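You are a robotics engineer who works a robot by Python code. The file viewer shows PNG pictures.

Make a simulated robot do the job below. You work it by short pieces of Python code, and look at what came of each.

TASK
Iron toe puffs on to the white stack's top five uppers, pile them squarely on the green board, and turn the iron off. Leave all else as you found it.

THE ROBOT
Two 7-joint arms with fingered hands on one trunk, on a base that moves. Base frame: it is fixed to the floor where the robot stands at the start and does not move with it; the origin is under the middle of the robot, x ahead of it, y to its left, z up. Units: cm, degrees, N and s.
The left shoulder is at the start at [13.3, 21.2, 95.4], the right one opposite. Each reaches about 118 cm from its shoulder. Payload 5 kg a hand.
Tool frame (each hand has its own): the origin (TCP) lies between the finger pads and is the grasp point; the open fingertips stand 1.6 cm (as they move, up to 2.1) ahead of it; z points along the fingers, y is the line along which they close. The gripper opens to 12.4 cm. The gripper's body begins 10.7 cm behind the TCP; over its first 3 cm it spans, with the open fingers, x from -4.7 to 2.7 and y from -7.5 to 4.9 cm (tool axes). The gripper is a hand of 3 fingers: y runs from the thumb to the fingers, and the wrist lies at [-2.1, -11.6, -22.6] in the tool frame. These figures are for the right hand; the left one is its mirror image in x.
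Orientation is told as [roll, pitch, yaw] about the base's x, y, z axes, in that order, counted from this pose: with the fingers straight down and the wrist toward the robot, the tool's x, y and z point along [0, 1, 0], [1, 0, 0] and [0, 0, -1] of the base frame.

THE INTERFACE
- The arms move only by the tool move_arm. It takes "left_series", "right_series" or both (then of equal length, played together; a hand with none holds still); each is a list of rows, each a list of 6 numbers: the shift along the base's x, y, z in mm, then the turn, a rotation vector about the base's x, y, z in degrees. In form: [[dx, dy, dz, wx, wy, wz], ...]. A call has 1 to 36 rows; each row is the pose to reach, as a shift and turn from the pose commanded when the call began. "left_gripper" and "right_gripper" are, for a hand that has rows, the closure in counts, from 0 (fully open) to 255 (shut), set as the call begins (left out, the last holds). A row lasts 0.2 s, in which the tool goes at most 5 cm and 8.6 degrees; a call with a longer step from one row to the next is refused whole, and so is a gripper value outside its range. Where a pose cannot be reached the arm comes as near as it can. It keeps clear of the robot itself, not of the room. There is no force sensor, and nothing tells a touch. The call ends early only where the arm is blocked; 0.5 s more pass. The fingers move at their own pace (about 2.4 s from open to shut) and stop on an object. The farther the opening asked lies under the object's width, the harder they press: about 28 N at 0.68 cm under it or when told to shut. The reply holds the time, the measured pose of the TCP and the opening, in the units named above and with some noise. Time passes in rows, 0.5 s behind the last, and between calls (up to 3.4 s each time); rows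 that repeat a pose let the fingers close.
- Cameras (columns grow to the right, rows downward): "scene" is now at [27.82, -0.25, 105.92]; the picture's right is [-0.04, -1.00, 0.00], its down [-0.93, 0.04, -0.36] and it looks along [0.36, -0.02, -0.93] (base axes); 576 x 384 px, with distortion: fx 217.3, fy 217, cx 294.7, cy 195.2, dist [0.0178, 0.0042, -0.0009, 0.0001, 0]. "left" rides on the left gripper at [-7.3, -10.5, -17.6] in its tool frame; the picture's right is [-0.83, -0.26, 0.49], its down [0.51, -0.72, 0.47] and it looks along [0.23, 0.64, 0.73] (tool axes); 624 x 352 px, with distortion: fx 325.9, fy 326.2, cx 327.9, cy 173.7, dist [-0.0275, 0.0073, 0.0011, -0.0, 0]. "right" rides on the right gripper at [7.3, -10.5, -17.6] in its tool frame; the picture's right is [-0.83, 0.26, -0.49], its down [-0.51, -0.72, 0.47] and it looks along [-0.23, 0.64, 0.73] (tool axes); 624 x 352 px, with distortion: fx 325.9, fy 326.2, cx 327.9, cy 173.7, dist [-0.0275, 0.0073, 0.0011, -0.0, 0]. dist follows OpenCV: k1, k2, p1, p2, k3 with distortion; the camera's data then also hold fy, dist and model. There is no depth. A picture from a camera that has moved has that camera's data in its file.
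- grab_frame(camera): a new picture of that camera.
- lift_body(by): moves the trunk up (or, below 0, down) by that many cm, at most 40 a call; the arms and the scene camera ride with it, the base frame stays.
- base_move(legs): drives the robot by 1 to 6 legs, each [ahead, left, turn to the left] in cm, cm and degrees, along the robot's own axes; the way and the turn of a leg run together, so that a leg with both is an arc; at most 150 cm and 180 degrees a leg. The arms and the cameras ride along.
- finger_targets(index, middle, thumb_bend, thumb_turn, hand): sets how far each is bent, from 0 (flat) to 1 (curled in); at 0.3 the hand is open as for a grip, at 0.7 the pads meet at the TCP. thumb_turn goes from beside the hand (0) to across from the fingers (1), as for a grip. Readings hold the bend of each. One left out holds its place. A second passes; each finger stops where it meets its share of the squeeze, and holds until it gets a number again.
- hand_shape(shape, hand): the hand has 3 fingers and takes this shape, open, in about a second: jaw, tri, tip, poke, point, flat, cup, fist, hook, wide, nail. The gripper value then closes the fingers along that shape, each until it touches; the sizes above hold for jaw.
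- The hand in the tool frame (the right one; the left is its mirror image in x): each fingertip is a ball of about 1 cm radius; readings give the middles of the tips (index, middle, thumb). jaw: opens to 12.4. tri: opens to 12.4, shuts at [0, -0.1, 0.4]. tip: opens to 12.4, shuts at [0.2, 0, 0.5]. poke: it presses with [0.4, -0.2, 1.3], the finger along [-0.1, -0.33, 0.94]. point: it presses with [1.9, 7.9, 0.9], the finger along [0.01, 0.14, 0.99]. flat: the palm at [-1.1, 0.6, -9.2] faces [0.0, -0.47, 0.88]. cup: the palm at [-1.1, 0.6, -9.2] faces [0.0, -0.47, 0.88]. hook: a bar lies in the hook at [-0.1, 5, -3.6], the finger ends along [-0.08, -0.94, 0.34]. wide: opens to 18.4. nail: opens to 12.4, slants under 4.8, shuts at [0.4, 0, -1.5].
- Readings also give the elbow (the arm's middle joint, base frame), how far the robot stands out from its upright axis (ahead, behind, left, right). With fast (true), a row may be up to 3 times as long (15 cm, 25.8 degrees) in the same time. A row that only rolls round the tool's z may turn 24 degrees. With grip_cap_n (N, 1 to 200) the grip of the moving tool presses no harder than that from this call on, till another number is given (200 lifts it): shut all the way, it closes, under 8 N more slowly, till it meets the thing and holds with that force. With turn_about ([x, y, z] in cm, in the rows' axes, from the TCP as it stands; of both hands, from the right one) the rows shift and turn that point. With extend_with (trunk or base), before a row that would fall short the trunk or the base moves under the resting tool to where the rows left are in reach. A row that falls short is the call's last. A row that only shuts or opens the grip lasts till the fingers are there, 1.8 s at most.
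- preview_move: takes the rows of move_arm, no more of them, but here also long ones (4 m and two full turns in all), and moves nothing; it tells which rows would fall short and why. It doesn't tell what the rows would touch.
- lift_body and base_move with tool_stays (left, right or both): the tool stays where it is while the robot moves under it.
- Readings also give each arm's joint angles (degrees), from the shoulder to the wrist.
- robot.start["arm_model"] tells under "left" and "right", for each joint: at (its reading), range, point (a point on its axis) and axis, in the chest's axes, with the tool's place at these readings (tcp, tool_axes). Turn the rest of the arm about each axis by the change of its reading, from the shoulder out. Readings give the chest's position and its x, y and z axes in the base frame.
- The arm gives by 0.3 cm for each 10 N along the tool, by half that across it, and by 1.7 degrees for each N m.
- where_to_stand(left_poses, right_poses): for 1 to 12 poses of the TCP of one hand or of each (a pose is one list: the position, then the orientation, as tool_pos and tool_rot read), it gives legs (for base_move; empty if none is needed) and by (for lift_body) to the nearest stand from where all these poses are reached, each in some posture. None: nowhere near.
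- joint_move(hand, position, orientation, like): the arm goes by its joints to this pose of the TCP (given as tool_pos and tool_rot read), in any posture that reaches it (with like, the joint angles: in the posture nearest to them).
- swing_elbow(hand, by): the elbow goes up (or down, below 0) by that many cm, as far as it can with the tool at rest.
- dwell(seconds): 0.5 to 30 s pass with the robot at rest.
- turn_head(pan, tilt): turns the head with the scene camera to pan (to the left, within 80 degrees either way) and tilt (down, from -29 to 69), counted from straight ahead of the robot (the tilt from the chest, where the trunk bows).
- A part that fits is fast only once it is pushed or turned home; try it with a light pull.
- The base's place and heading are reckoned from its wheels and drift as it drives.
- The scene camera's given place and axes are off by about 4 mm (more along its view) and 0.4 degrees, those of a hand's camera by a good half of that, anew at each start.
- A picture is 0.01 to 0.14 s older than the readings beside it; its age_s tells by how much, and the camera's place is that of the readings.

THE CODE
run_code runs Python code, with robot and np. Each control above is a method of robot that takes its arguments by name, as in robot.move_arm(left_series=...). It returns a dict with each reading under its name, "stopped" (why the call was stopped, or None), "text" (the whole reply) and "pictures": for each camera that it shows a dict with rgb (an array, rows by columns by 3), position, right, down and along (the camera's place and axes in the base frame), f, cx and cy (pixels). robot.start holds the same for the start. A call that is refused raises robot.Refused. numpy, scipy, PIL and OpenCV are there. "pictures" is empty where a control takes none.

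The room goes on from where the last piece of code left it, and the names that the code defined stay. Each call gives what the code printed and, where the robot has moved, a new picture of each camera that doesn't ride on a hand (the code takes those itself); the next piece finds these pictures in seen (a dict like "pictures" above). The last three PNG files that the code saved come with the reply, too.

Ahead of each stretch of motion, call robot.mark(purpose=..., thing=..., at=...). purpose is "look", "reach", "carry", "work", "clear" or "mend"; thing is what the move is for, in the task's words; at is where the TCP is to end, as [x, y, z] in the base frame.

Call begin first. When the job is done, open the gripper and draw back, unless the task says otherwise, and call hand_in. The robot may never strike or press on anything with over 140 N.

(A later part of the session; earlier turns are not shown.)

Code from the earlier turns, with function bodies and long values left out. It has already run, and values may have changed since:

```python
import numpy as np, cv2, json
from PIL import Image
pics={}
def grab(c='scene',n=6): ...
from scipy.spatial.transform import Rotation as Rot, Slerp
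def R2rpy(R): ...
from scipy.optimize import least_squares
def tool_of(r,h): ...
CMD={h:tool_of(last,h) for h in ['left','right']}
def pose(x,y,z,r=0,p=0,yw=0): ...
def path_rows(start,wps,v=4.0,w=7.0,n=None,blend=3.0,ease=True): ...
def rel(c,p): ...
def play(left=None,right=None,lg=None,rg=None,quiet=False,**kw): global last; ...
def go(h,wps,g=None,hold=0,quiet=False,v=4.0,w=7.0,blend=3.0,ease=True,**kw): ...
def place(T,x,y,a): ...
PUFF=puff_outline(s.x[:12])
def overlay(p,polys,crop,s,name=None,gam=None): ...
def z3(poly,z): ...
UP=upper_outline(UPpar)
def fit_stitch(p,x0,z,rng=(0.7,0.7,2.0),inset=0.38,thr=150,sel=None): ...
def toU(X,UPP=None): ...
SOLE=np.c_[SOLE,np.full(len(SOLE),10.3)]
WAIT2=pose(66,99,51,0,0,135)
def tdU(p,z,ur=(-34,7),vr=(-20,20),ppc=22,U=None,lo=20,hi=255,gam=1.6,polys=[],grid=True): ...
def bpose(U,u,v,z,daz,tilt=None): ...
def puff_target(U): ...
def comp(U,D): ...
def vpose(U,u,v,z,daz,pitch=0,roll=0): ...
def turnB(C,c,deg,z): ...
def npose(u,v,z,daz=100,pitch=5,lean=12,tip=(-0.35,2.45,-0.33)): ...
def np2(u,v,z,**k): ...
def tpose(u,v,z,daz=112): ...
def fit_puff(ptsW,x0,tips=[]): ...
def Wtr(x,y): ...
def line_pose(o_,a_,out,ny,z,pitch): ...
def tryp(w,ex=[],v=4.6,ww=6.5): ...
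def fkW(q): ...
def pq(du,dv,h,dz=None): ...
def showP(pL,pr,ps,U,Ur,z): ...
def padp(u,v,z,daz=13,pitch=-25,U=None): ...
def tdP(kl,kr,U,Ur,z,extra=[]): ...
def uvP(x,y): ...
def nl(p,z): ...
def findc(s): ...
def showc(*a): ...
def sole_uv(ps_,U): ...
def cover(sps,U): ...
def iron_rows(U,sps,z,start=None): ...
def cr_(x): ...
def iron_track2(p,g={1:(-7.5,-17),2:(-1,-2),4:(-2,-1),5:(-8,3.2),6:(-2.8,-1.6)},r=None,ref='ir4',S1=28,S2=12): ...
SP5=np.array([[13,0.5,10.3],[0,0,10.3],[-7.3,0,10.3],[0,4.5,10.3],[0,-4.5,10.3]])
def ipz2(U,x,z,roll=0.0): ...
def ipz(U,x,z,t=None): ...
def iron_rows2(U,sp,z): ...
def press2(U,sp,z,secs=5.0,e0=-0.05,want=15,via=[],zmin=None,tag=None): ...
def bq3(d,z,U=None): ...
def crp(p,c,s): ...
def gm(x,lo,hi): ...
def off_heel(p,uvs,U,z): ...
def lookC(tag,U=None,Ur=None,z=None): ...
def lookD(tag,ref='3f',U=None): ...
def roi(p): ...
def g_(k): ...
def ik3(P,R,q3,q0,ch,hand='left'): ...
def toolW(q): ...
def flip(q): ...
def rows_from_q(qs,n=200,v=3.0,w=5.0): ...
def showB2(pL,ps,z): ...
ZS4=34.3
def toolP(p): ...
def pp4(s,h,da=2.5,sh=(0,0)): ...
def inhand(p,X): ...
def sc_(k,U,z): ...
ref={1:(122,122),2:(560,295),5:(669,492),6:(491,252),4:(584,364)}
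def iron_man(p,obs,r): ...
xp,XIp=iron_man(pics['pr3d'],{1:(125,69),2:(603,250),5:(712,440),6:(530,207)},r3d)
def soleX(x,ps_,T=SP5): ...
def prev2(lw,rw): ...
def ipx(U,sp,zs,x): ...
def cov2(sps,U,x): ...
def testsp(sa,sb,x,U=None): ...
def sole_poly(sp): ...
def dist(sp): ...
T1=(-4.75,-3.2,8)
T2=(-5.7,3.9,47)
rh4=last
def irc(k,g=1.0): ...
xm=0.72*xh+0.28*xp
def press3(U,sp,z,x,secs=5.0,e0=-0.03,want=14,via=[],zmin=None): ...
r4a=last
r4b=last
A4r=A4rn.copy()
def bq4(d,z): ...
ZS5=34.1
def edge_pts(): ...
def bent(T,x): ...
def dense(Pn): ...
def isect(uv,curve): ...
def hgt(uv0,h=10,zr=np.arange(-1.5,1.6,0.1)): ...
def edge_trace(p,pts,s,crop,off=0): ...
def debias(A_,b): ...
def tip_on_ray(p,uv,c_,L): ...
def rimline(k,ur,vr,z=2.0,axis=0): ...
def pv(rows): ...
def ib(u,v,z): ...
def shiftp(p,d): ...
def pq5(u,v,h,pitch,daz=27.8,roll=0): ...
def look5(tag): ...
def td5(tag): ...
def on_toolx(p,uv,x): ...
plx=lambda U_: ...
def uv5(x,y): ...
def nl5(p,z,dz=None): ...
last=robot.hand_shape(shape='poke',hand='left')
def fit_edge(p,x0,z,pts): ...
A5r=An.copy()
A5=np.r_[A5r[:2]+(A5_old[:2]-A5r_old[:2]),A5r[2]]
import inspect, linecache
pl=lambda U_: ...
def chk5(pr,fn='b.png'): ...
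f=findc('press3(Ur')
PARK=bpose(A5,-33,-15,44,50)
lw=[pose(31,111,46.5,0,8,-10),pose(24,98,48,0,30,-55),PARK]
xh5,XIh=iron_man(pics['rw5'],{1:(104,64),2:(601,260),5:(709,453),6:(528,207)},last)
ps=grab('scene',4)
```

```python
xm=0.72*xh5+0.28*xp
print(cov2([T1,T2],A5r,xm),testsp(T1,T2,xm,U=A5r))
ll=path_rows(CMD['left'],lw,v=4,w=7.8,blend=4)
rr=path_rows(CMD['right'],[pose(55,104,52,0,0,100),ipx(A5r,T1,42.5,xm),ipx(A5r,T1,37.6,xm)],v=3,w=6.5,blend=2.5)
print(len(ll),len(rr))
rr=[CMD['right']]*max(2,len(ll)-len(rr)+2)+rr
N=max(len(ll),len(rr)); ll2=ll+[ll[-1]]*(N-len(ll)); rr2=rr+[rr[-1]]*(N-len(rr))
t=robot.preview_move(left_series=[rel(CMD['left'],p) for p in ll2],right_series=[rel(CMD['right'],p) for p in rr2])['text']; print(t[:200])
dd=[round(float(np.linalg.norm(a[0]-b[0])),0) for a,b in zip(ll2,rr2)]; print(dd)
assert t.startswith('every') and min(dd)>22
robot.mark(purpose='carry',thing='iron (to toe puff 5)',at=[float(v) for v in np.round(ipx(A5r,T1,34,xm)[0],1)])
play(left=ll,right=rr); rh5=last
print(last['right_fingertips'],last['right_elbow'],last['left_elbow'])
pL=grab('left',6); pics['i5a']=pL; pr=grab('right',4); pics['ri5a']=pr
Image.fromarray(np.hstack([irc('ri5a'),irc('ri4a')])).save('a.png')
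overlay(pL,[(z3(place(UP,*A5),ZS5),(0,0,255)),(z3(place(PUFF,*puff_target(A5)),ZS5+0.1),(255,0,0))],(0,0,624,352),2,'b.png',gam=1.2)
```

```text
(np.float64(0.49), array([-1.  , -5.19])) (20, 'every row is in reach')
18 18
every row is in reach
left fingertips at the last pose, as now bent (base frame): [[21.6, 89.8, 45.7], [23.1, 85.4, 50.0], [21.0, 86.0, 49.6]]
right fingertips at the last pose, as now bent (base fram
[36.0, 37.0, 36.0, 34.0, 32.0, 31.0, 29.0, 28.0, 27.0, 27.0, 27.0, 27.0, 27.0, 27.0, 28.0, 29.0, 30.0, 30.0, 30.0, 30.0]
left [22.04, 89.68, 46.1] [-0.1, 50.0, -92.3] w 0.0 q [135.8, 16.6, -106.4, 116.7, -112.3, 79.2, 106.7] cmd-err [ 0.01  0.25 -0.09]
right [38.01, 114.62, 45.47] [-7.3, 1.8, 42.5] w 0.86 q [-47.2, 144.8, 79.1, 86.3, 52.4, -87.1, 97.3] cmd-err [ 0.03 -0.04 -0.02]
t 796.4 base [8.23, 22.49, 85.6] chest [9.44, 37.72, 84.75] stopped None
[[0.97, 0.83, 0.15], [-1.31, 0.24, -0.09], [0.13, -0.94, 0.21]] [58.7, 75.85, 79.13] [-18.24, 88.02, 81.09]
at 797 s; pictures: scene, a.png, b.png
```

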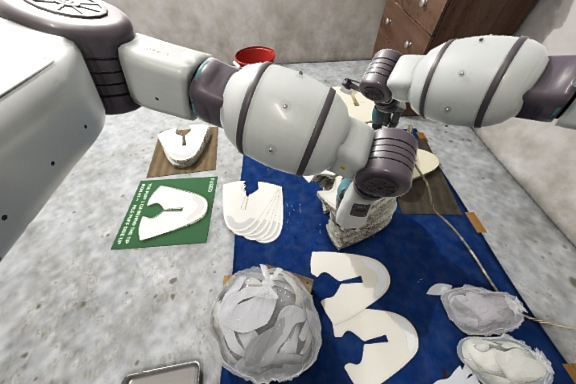

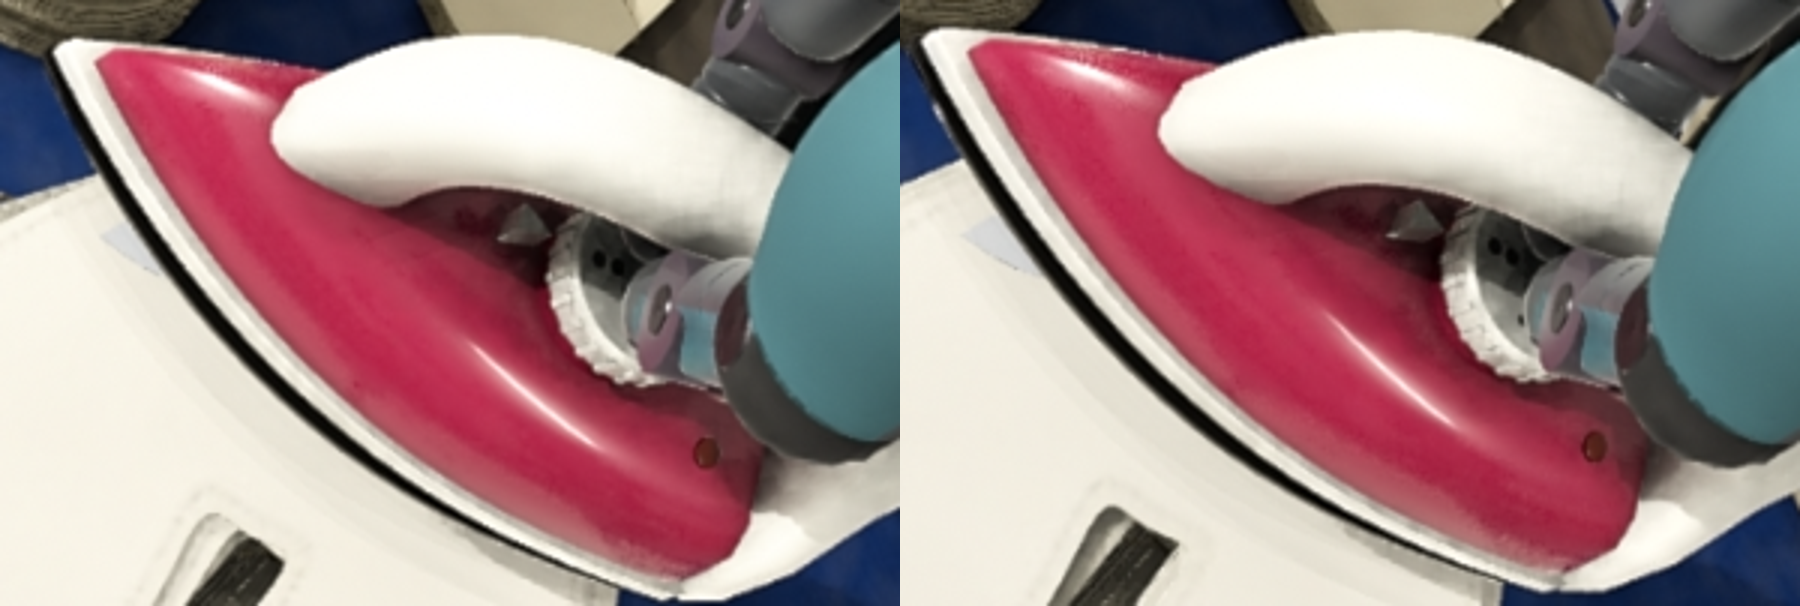

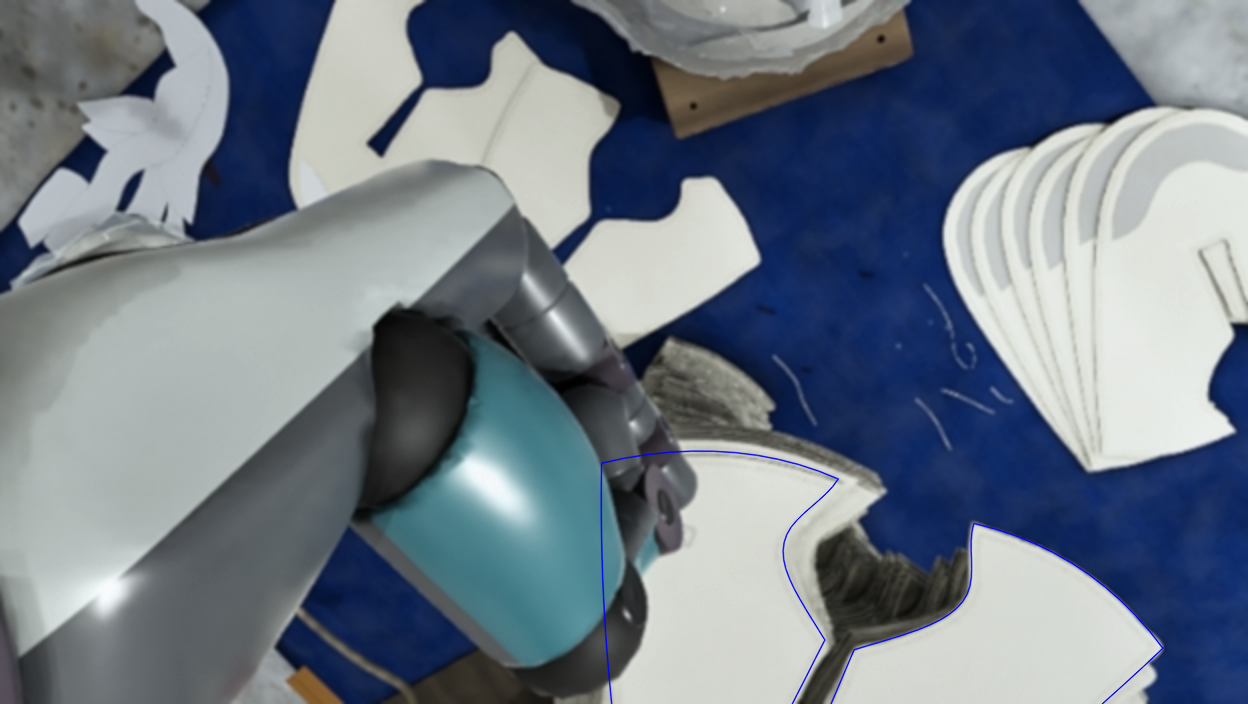

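```python
print([k for k in pics if '4' in k])
plr=[(place(UP,*A4r),(0,0,255)),(place(PUFF,*puff_target(A4r)),(255,0,0))]
Image.fromarray(np.hstack([tdU(pics[k],ZS4+0.1,ur=(-15,3),vr=(-11,11),ppc=42,U=A4r,polys=plr,lo=100,hi=255,gam=2.0) for k in ['q4r','rf4']])).save('a.png')
```

```text
['s4', 'r14', 'l24', 'l34', 'r40', 'l40', 's40', 'r41', 'l41', 'r42', 'l42', 'r43', 'r44', 'l44', 'r45', 'l45', 'r46', 'l46', 'r47', 'l47', 'ir4', 'u4', 'ru4', 'u14', 'ru14', 'b4', 'sb4', 't4', 'p4', 'rp4', 'm4', 'n4', 'sn4', 'p34', 'rp34', 'sp34', 'p40', 'rp40', 'rs4', 't4a', 't4b', 't4c', 't4d', 't4e', 't4f', 't4g', 'p4a', 'rp4a', 'sp4a', 'p4b', 'rp4b', 'sp4b', 'q4l', 'q4r', 'i4a', 'ri4a', 'pr4a', 'pr4b', 'rf4', 'k4', 'rk4', 'k4b', 'rk4b', 'k4c', 'rk4c', 'k4d', 'rk4d', 'g4', 'rg4', 'c4', 'h4', 'sh4', 'l4a', 'sl4a', 'l4b', 'sl4b', 'l4c', 'sl4c']
at 797 s; pictures: a.png
```

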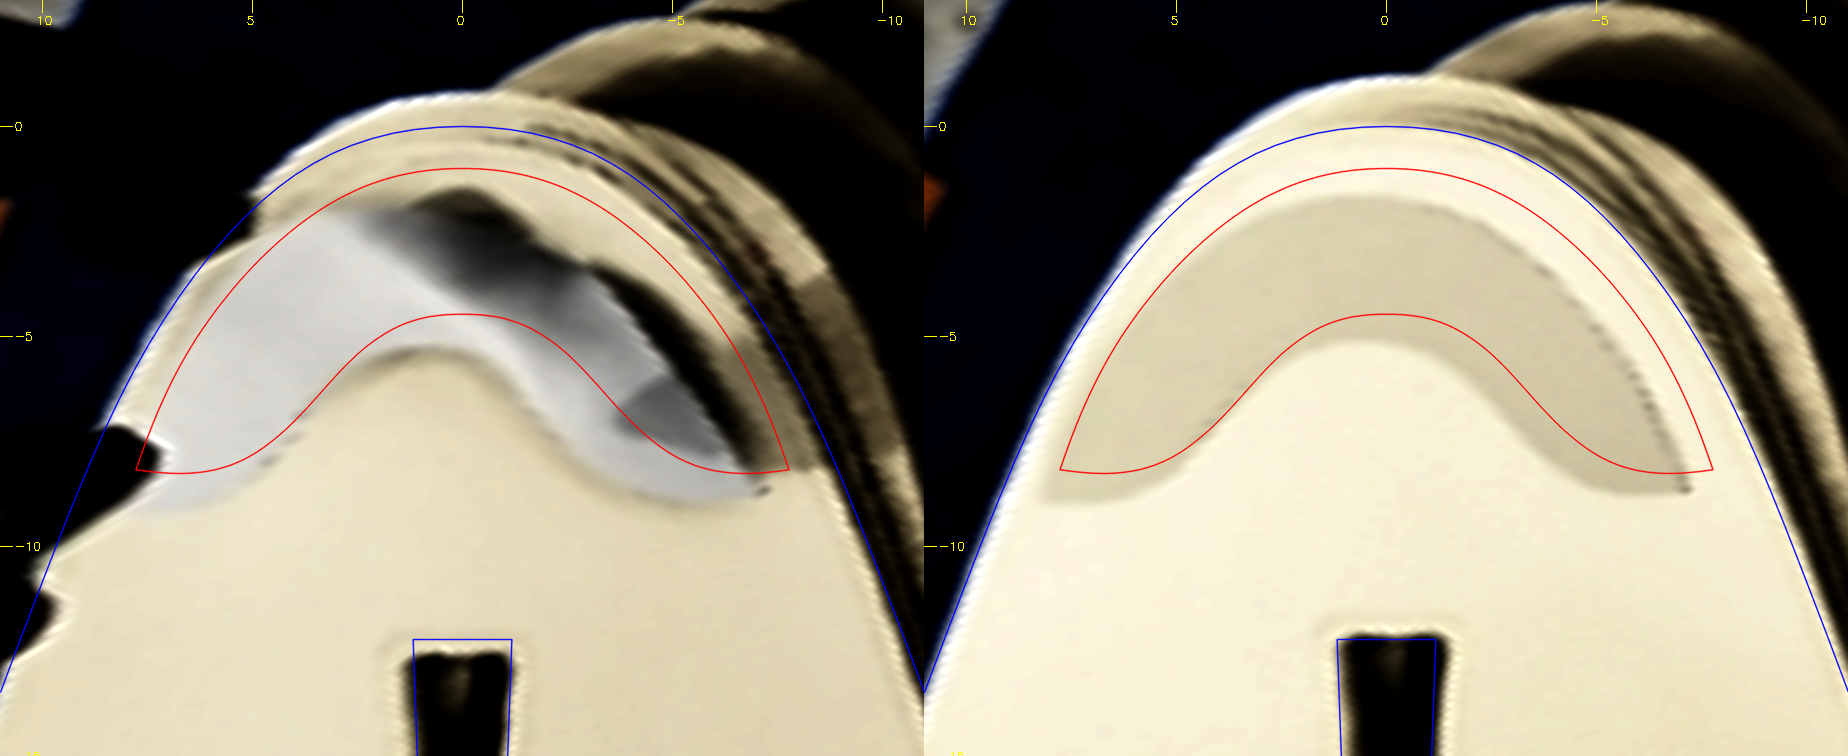

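```python
xh,XIh=iron_man(pics['ri5a'],{1:(101,58),2:(599,259),5:(706,452),6:(526,205)},rh5); print(np.round([toU(q,A5r) for q in XIh(SP5)],2))
xm=0.72*xh+0.28*xp
ex=[ipx(A5r,T1,35.1,xm),ipx(A5r,T1,32.8,xm),ipx(A5r,T1,35.6,xm)]+path_rows(ipx(A5r,T1,35.6,xm),[ipx(A5r,T2,35.6,xm)],w=8,ease=False)+[ipx(A5r,T2,34.3,xm),ipx(A5r,T2,32.8,xm)]
t=robot.preview_move(right_series=[rel(CMD['right'],p) for p in ex])['text']; print(t[:200]); assert t.startswith('every')
robot.mark(purpose='work',thing='toe puff 5 (press with the iron)',at=[float(v) for v in np.round(ipx(A5r,T1,33.5,xm)[0],1)])
zp,pics['pr5a']=press3(A5r,T1,33.7,xm); r5a=last
robot.mark(purpose='work',thing='toe puff 5 (press with the iron)',at=[float(v) for v in np.round(ipx(A5r,T2,33.5,xm)[0],1)])
zp,pics['pr5b']=press3(A5r,T2,zp+0.1,xm,via=[ipx(A5r,T1,zp+2.2,xm),ipx(A5r,T2,zp+2.3,xm)],zmin=32.7); r5b=last
robot.mark(purpose='clear',thing='iron',at=[66,99,51])
go('right',[ipx(A5r,T2,41,xm),pose(52,109,52,0,0,112),WAIT2],v=3.0,w=6,blend=2.5); print(last['right_fingertips'])
pr=grab('right',10); pics['rf5']=pr
plr=[(place(UP,*A5r),(0,0,255)),(place(PUFF,*puff_target(A5r)),(255,0,0))]
Image.fromarray(tdU(pr,ZS5+0.1,ur=(-15,3),vr=(-11,11),ppc=50,U=A5r,polys=plr,lo=120,hi=255,gam=2.5)).save('a.png')
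Image.fromarray(np.vstack([np.hstack([irc('ri5a'),irc('pr5a')]),np.hstack([irc('pr5b'),irc('rf5')])])).save('b.png')
```

```text
fit [-0.13 -0.01 -2.66 -3.09  7.66 -3.17] [ 0.2  0.   0.  -1.4 -0.5 -0.   0.1  1.5]
[[ -6.1   10.09  37.91]
 [ -4.76  -2.85  37.82]
 [ -3.73 -10.08  37.77]
 [ -0.3   -2.22  37.9 ]
 [ -9.21  -3.49  37.73]]
every row is in reach
right fingertips at the last pose, as now bent (base frame): [[32.3, 120.4, 40.2], [34.5, 119.5, 40.9], [33.0, 118.5, 40.4]]
[(33.7, 11, 0.88), (33.57, 14, 0.9), (33.53, 13, 0.93), (33.48, 15, 0.93), (33.47, 15, 0.93), (33.47, 15, 0.93)] t 4.5 [[1.01, 0.72, 0.23], [-1.31, 0.24, -0.09], [0.09, -1.06, 0.05]] [-49.1, 145.9, 77.4, 84.2, 51.5, -84.9, 98.4]
[(33.57, 9, 0.94), (33.4, 17, 0.94), (33.47, 15, 0.93), (33.47, 14, 0.92), (33.43, 15, 0.92), (33.43, 15, 0.92)] t 4.5 [[0.85, 0.77, 0.15], [-1.26, 0.15, -0.21], [0.15, -0.92, 0.22]] [-49.1, 146.1, 77.1, 81.8, 50.1, -61.1, 65.2]
left [21.96, 89.61, 46.04] [-0.1, 49.9, -92.2] w 0.0 q [135.8, 16.5, -106.5, 116.7, -112.3, 79.2, 106.7] cmd-err [-0.07  0.18 -0.15]
right [66.15, 99.07, 50.97] [-0.1, 0.1, 134.9] w 0.92 q [-48.0, 104.2, 85.1, 86.9, 117.0, -52.4, -50.1] cmd-err [ 0.15  0.07 -0.03]
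t 814.2 base [8.23, 22.49, 85.6] chest [9.51, 37.59, 84.91] stopped None
[[1.01, 0.82, 0.16], [-1.47, 0.19, -0.11], [0.1, -0.91, 0.14]]
at 814 s; pictures: scene, a.png, b.png
```

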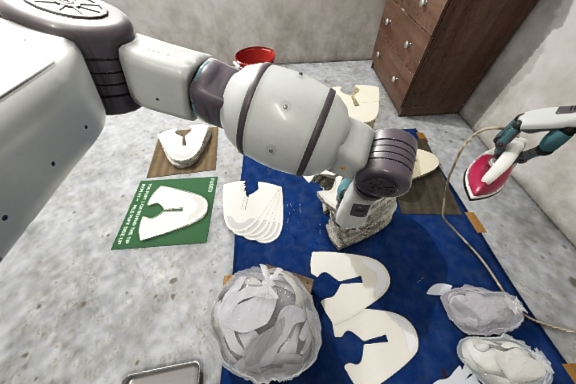

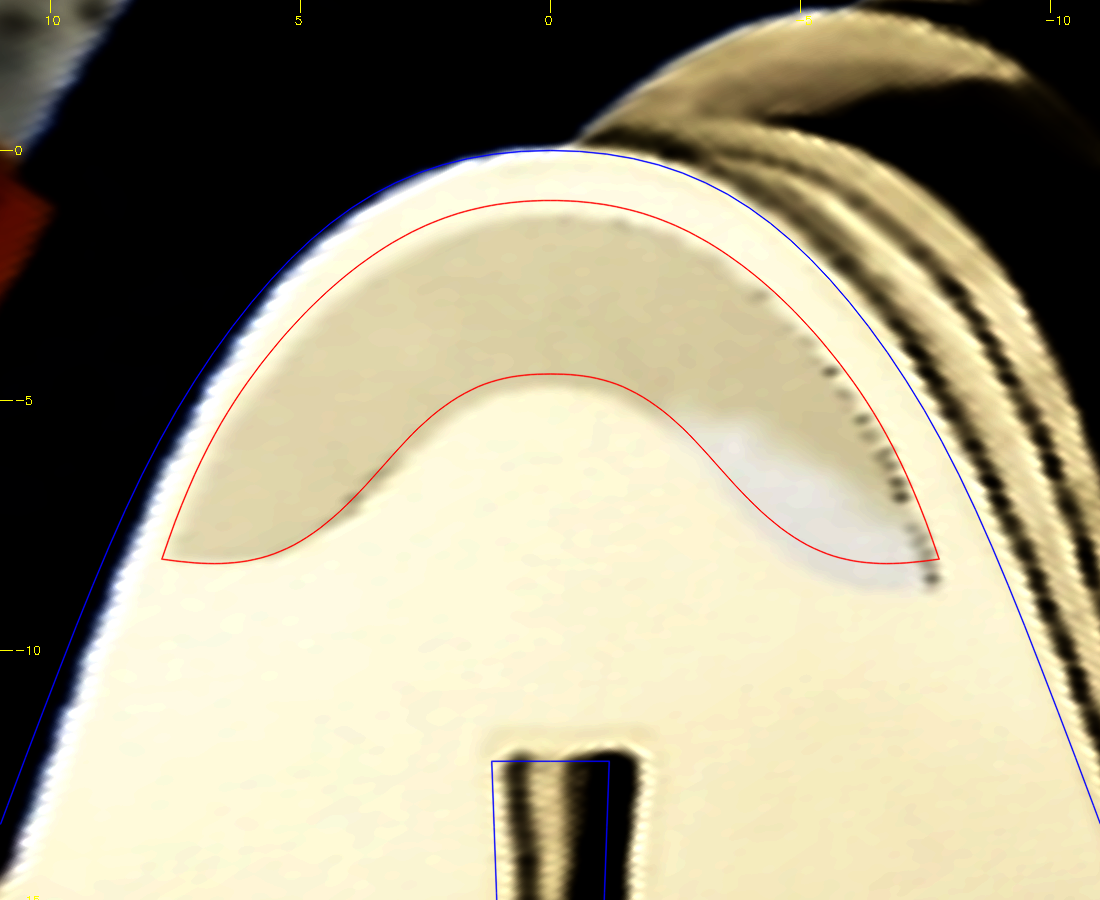

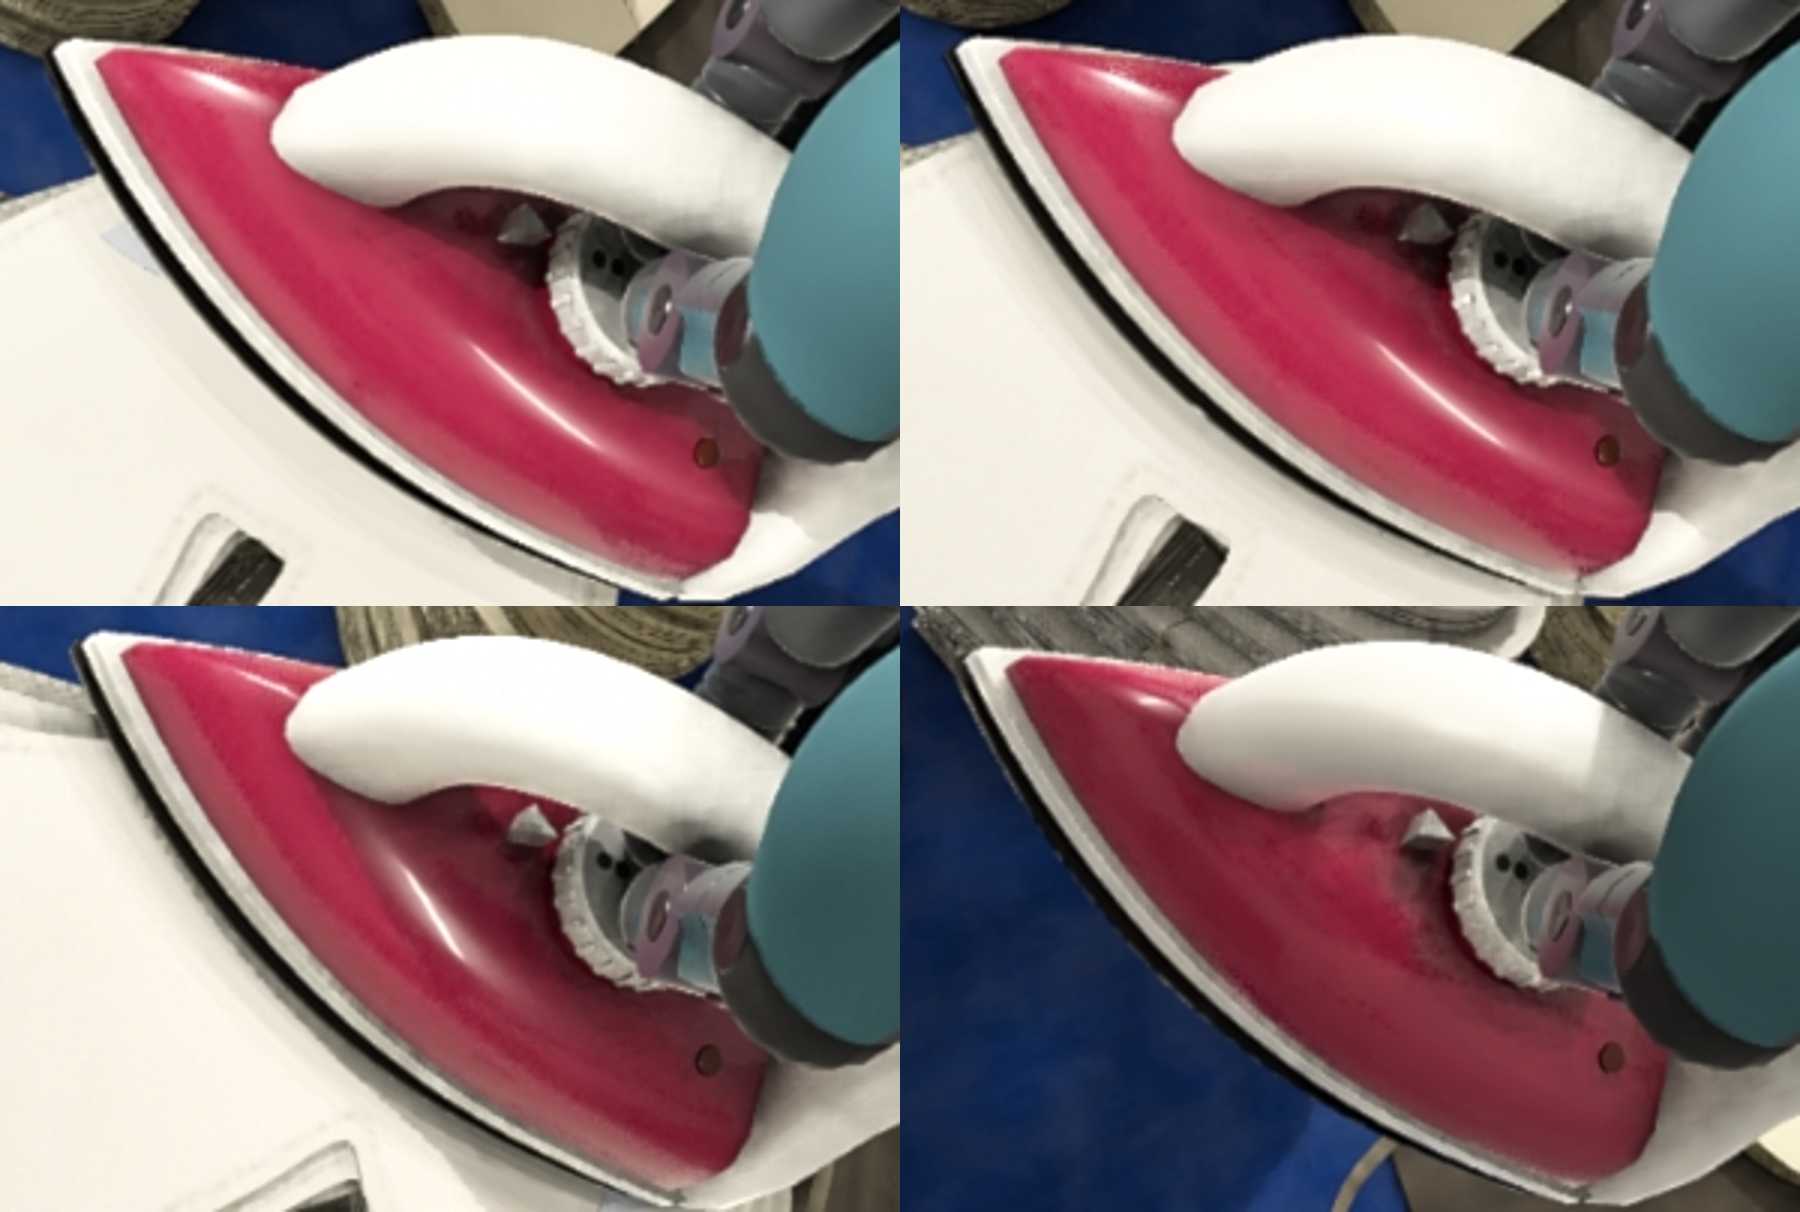

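```python
xm4=np.array([-0.13,0.46,-2.41,-1.5,8.59,-3.62]); print('xm5',np.round(xm,2))
def tiltW(XI,U):
    q=np.array([toU(p,U) for p in XI(SP5)]); A=np.c_[q[:,:2],np.ones(5)]; c=np.linalg.lstsq(A,q[:,2],rcond=None)[0]
    return np.round(np.degrees(c[:2]),2),np.round(q[1],2)
for k,r,ob,U in [('ri4a',rh4,{1:(79,47),5:(694,446),6:(519,200)},A4r),('pr4a',r4a,{1:(90,62),5:(706,441),6:(522,203)},A4r),('pr4b',r4b,{1:(93,76),5:(714,441),6:(523,206)},A4r),('ri5a',rh5,{1:(101,58),5:(706,452),6:(526,205)},A5r),('pr5a',r5a,{1:(103,58),5:(706,452),6:(526,205)},A5r),('pr5b',r5b,{1:(125,44),5:(708,454),6:(532,198)},A5r),('rf5',last,{1:(107,62),5:(711,452),6:(529,205)},A5r)]:
    x,XI=iron_man(pics[k],ob,r); print(k,tiltW(XI,U),r['right_tool_rot'] if 'right_tool_rot' in r else '')
pr=pics['rf5']
A5rn,sc,md=fit_stitch(pr,A5r,ZS5,rng=(0.8,0.8,2)); print('right',A5rn,sc,md,A5r)
Image.fromarray(np.vstack([np.hstack([gm(crp(pics[k],(255,205,335,285),10),20,240) for k in ['pr4a','rf5']])])).save('a.png')
```

```text
xm5 [-0.18  0.13 -2.51 -3.41  7.04 -3.22]
fit [-0.03  0.41 -2.54 -0.76  9.63 -3.7 ] [ 0.2  0.1 -0.3 -0.1 -0.   0.2]
ri4a (array([-0.7,  0.7]), array([-5.4 , -2.5 , 37.72])) [-8.9, 1.1, 40.2]
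fit [-0.07  0.27 -2.44 -2.22  7.52 -4.56] [ 0.2  0.2 -0.4 -0.1  0.1  0.1]
pr4a (array([ 1.75, -1.76]), array([-5.17, -3.07, 33.99])) [-9.5, 0.3, 40.5]
fit [-0.08  0.19 -2.49 -1.77  6.12 -4.86] [ 0.2  0.2 -0.5 -0.1  0.1  0.1]
pr4b (array([ 3.08, -1.52]), array([-5.88,  3.68, 34.  ])) [-9.4, 0.3, 79.2]
fit [-0.08  0.27 -2.64 -0.93  7.48 -2.76] [ 0.2  0.2 -0.5 -0.1  0.1  0.1]
ri5a (array([-1.06,  0.11]), array([-4.91, -2.87, 37.78])) [-7.3, 1.8, 42.5]
fit [-0.02  0.33 -2.54 -1.33  7.17 -2.41] [ 0.2  0.1 -0.4 -0.1  0.1  0.2]
pr5a (array([-0.77, -0.67]), array([-4.96, -3.1 , 33.88])) [-7.8, 2.0, 42.4]
fit [-0.16  0.23 -2.45 -1.46  6.2   0.  ] [ 0.1  0.2 -0.4 -0.2  0.1  0.1]
pr5b (array([ 0.64, -1.74]), array([-5.69,  3.71, 33.79])) [-7.9, 2.2, 81.4]
fit [-0.02  0.14 -2.44 -0.29  6.78 -2.54] [ 0.1  0.2 -0.5 -0.1  0.2  0. ]
rf5 (array([-6.67, -0.79]), array([  6.34, -32.88,  43.19])) [-0.1, 0.1, 134.9]
right [ 40.11 120.18  37.9 ] -695.2576710319224 -28.66366722585039 [ 39.96 120.35  37.75]
at 814 s; pictures: a.png
```

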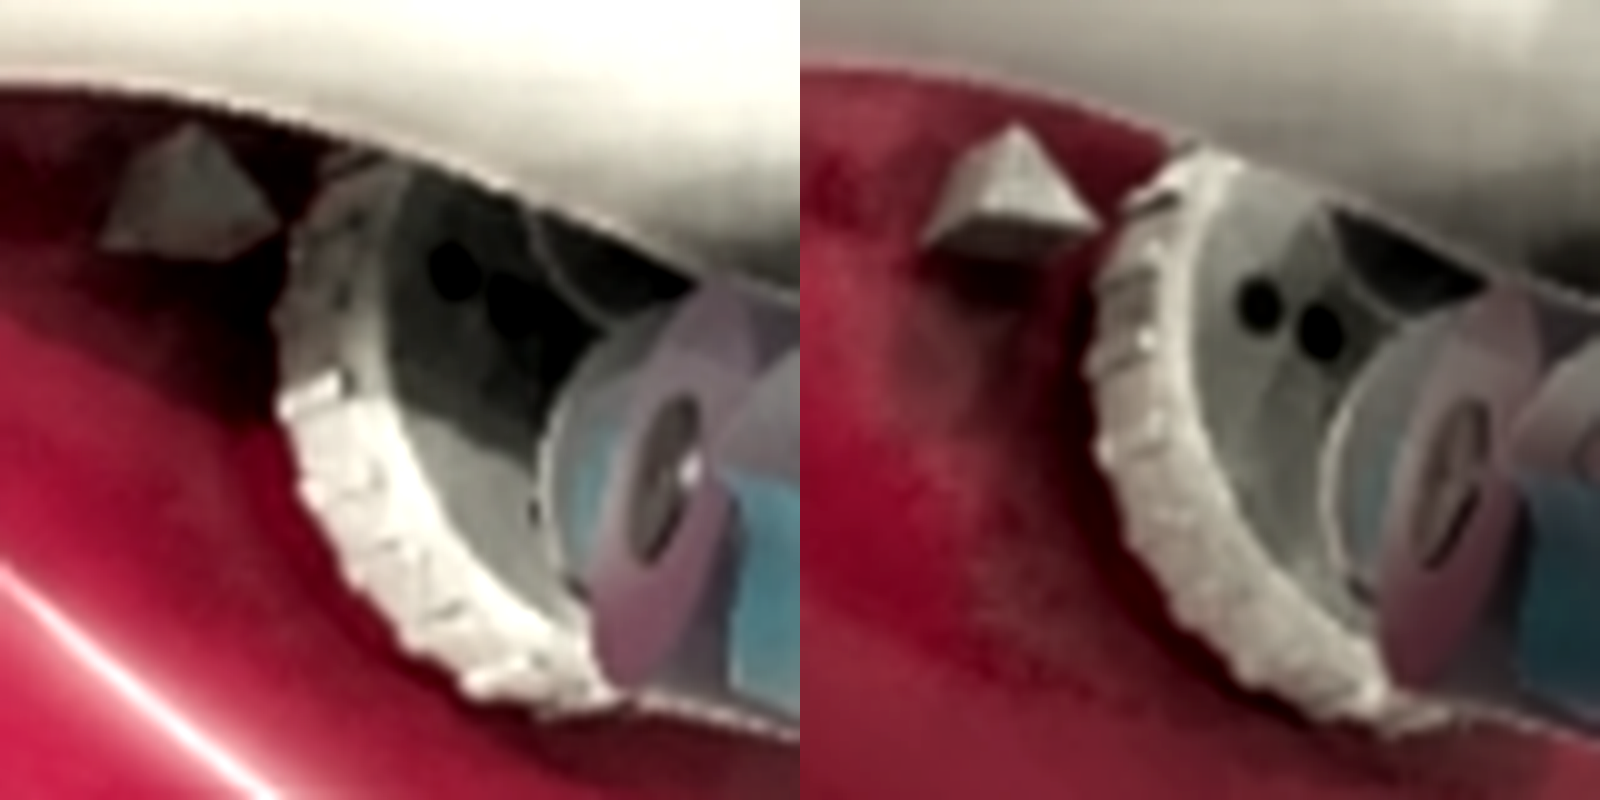

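```python
A5r_old=A5r.copy(); A5r=np.array([40.11,120.18,37.9]); A5=A5+(A5r-A5r_old)
xt=np.array([-0.05,0.25,-2.53,-0.8,7.1,-2.6])
def slope(ps_,x,U):
    q=np.array([toU(p,U) for p in soleX(x,ps_)]); c=np.linalg.lstsq(np.c_[q[:,:2],np.ones(5)],q[:,2],rcond=None)[0]; return np.degrees(c[:2]),q[1]
def xfor(U,sp,xt,want):
    def f(d):
        x=xt+np.r_[0,0,0,d,0]; return slope(ipx(U,sp,34,x),xt,U)[0]-want
    d=least_squares(f,[0.,0.]).x; x=xt+np.r_[0,0,0,d,0]
    # keep the sole centre where asked
    c=lambda x:Rot.from_rotvec(np.radians(x[3:])).as_matrix()@np.array([0,0,11.6])+x[:3]
    x[:3]+=c(xt)-c(x); return x
for T3 in [(-7.4,-5.0,6),(-7.4,-5.0,12),(-7.2,-4.8,18),(-7.0,-4.5,24)]:
    x3=xfor(A5r,T3,xt,np.array([2.2,-1.8]))
    rw=path_rows(CMD['right'],[pose(55,104,52,0,0,100),ipx(A5r,T3,42,x3),ipx(A5r,T3,33.0,x3)],v=3,w=6.5,blend=1)
    t=robot.preview_move(right_series=[rel(CMD['right'],p) for p in rw])['text']
    S=np.array([toU(q,A5r)[:2] for q in soleX(xt,ipx(A5r,T3,34,x3),SOLE)]).astype(np.float32)
    mg=[round(cv2.pointPolygonTest(S,p,True),2) for p in [(-5.0,-2.4),(-5.2,-3.8),(-7.2,-7.2),(-8.7,-7.6),(-8.8,-6),(-7.5,-4.3)]]
    print(T3,np.round(x3,2),slope(ipx(A5r,T3,34,x3),xt,A5r),mg,t[:150].split('\n')[0])
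print(slope(ipx(A5r_old,T1,33.47,xm),xt,A5r_old))
```

```text
(-7.4, -5.0, 6) [-0.28  0.54 -2.5   0.6   8.27 -2.6 ] (array([ 2.2, -1.8]), array([-7.4, -5. , 34. ])) [1.65, 2.12, 4.56, 3.25, 3.2, 4.38] every row is in reach
(-7.4, -5.0, 12) [-0.32  0.49 -2.49  0.38  8.47 -2.6 ] (array([ 2.2, -1.8]), array([-7.4, -5. , 34. ])) [1.45, 2.05, 4.53, 2.99, 3.09, 4.4] every row is in reach
(-7.2, -4.8, 18) [-0.36  0.45 -2.49  0.14  8.65 -2.6 ] (array([ 2.2, -1.8]), array([-7.2, -4.8, 34. ])) [1.55, 2.27, 4.06, 2.51, 2.77, 4.3] every row is in reach
(-7.0, -4.5, 24) [-0.39  0.4  -2.48 -0.11  8.8  -2.6 ] (array([ 2.2, -1.8]), array([-7. , -4.5, 34. ])) [1.74, 2.59, 3.53, 1.99, 2.42, 4.09] every row is in reach
(array([-1.82, -0.96]), array([-5.15, -3.1 , 33.47]))
at 814 s; pictures: scene
```

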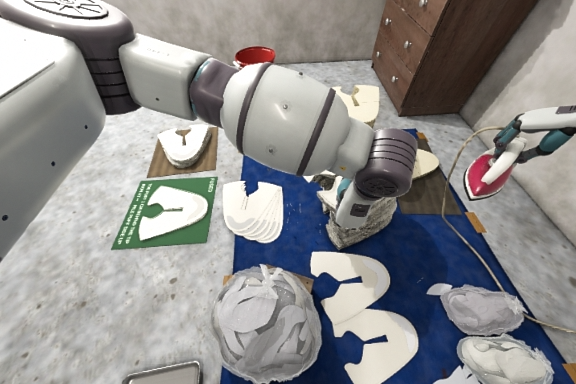

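```python
T3=(-7.6,-4.8,18); x3=xfor(A5r,T3,xt,np.array([2.2,-1.8]))
via=path_rows(CMD['right'],[pose(55,104,52,0,0,100),ipx(A5r,T3,42.5,x3),ipx(A5r,T3,35.6,x3)],v=3,w=6.5,blend=2.5)
t=robot.preview_move(right_series=[rel(CMD['right'],p) for p in via+[ipx(A5r,T3,34,x3),ipx(A5r,T3,32.8,x3)]])['text']; print(t[:100]); assert t.startswith('every')
robot.mark(purpose='mend',thing='toe puff 5 (press its unfused end)',at=[float(v) for v in np.round(ipx(A5r,T3,33.5,x3)[0],1)])
def press4(U,sp,z,x,pre,secs=5.0,e0=-0.03,want=14,zmin=32.8):
    rows=pre+path_rows(pre[-1],[ipx(U,sp,z,x)],v=0.6)
    play(right=rows,quiet=True); t0=last['clock']-0.6; log=[]
    assert not last['stopped']
    while True:
        F=((tool_of(last,'right')[0]-CMD['right'][0])[2]-e0)/0.03; log.append((round(z,2),round(F),last['right_gripper_width']))
        left_=secs-(last['clock']-t0)
        if left_<0.6: break
        z2=max(zmin,z-np.clip((want-F)*0.03+0.03,-0.15,0.35))
        n=max(1,min(4,int(round((left_-0.5)/0.2))))
        play(right=[ipx(U,sp,z+(z2-z)*min(1,(k+1)/2),x) for k in range(n)],quiet=True); z=z2
        assert not last['stopped']
    print([(float(a),b,c) for a,b,c in log],'t %.1f'%(last['clock']-t0),last['right_fingertips'],last['right_joint angles'])
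    return z,grab('right',1)
zp,pics['pr5c']=press4(A5r,T3,33.6,x3,via); r5c=last
robot.mark(purpose='clear',thing='iron',at=[66,99,51])
go('right',[ipx(A5r,T3,41,x3),pose(53,107,52,0,0,100),WAIT2],v=3.0,w=6.5,blend=2.5); print(last['right_fingertips'])
pr=grab('right',12); pics['rg5']=pr
plr=[(place(UP,*A5r),(0,0,255)),(place(PUFF,*puff_target(A5r)),(255,0,0))]
Image.fromarray(tdU(pr,ZS5+0.1,ur=(-15,3),vr=(-11,11),ppc=50,U=A5r,polys=plr,lo=120,hi=255,gam=2.5)).save('a.png')
Image.fromarray(np.hstack([irc('pr5c'),irc('rg5')])).save('b.png')
```

```text
every row is in reach
right fingertips at the last pose, as now bent (base frame): [[36.6, 112.5, 40
[(33.6, 7, 0.93), (33.37, 14, 0.93), (33.34, 15, 0.93), (33.34, 15, 0.93), (33.34, 15, 0.93), (33.34, 15, 0.93)] t 4.5 [[1.02, 0.7, 0.25], [-1.47, 0.19, -0.11], [0.1, -0.91, 0.14]] [-49.1, 142.5, 75.7, 93.8, 44.8, -83.1, 95.7]
left [21.97, 89.57, 46.07] [-0.1, 50.0, -92.3] w 0.0 q [135.9, 16.6, -106.4, 116.8, -112.2, 79.3, 106.7] cmd-err [-0.06  0.14 -0.12]
right [65.83, 99.05, 51.04] [-0.4, 0.0, 135.3] w 0.87 q [-44.4, 104.1, 80.8, 87.3, 118.0, -51.6, -50.7] cmd-err [-0.17  0.05  0.04]
t 826.7 base [8.23, 22.49, 85.6] chest [9.49, 37.56, 84.68] stopped None
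[[0.71, 0.79, 0.28], [-1.47, 0.19, -0.11], [0.1, -0.91, 0.14]]
at 827 s; pictures: scene, a.png, b.png
```

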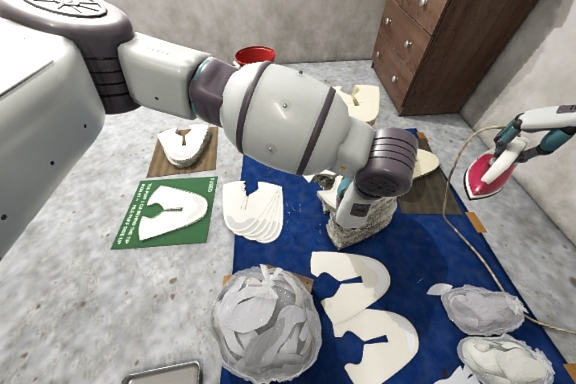

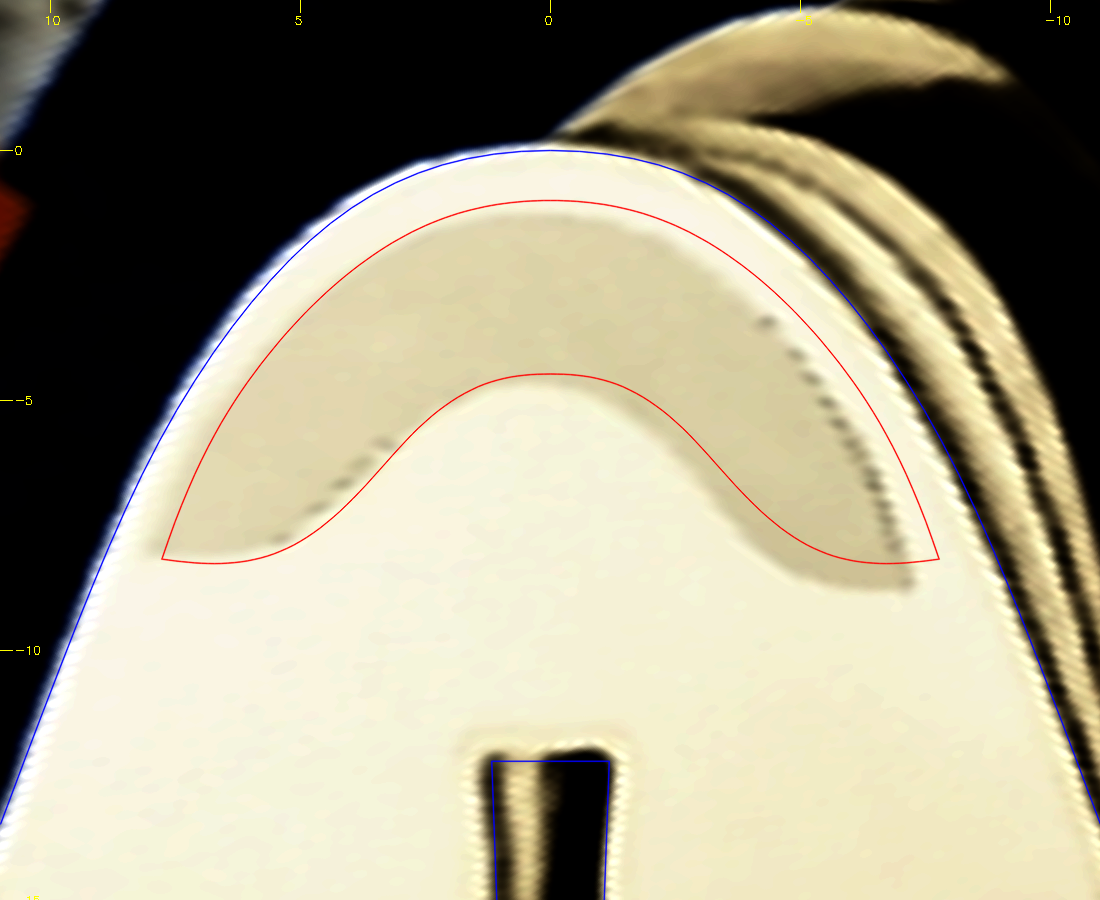

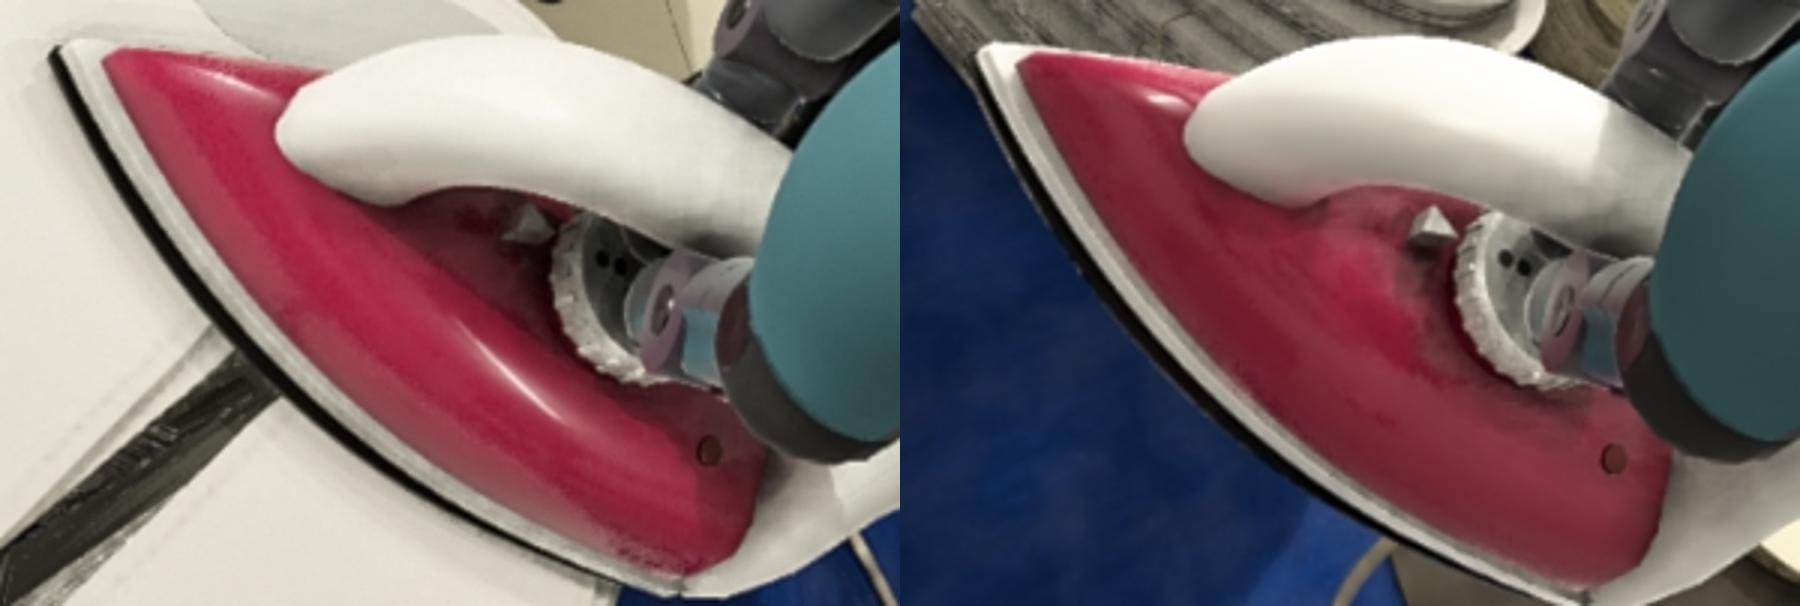

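```python
pL=grab('left',20); pics['k5']=pL; pr=grab('right',30); pics['rk5']=pr
A5n,sc,md=fit_stitch(pL,A5,ZS5,rng=(0.6,0.6,1.5)); print('left',A5n,sc,md,A5)
A5rn,sc,md=fit_stitch(pr,A5r,ZS5,rng=(0.6,0.6,1.5)); print('right',A5rn,sc,md,A5r)
Image.fromarray(np.hstack([tdU(pL,ZS5,ur=(-36,-10),vr=(-19,19),ppc=24,U=A5n,polys=[(place(UP,*A5n),(0,0,255))],lo=40,hi=240,gam=1.3),tdU(pr,ZS5,ur=(-36,-10),vr=(-19,19),ppc=24,U=A5rn,polys=[(place(UP,*A5rn),(0,0,255))],lo=40,hi=255,gam=1.3)])).save('a.png')
Image.fromarray(gm(crp(pr,(70,0,330,130),7),30,250)).save('b.png')
Image.fromarray(gm(crp(pL,(290,190,600,352),5),30,250)).save('c.png')
```

```text
left [ 40.37 120.53  38.4 ] -941.6752776092032 -88.93883002019214 [ 40.54 119.98  37.9 ]
right [ 40.01 120.41  37.9 ] -745.40191355059 -63.12738378989363 [ 40.11 120.18  37.9 ]
at 827 s; pictures: a.png, b.png, c.png
```

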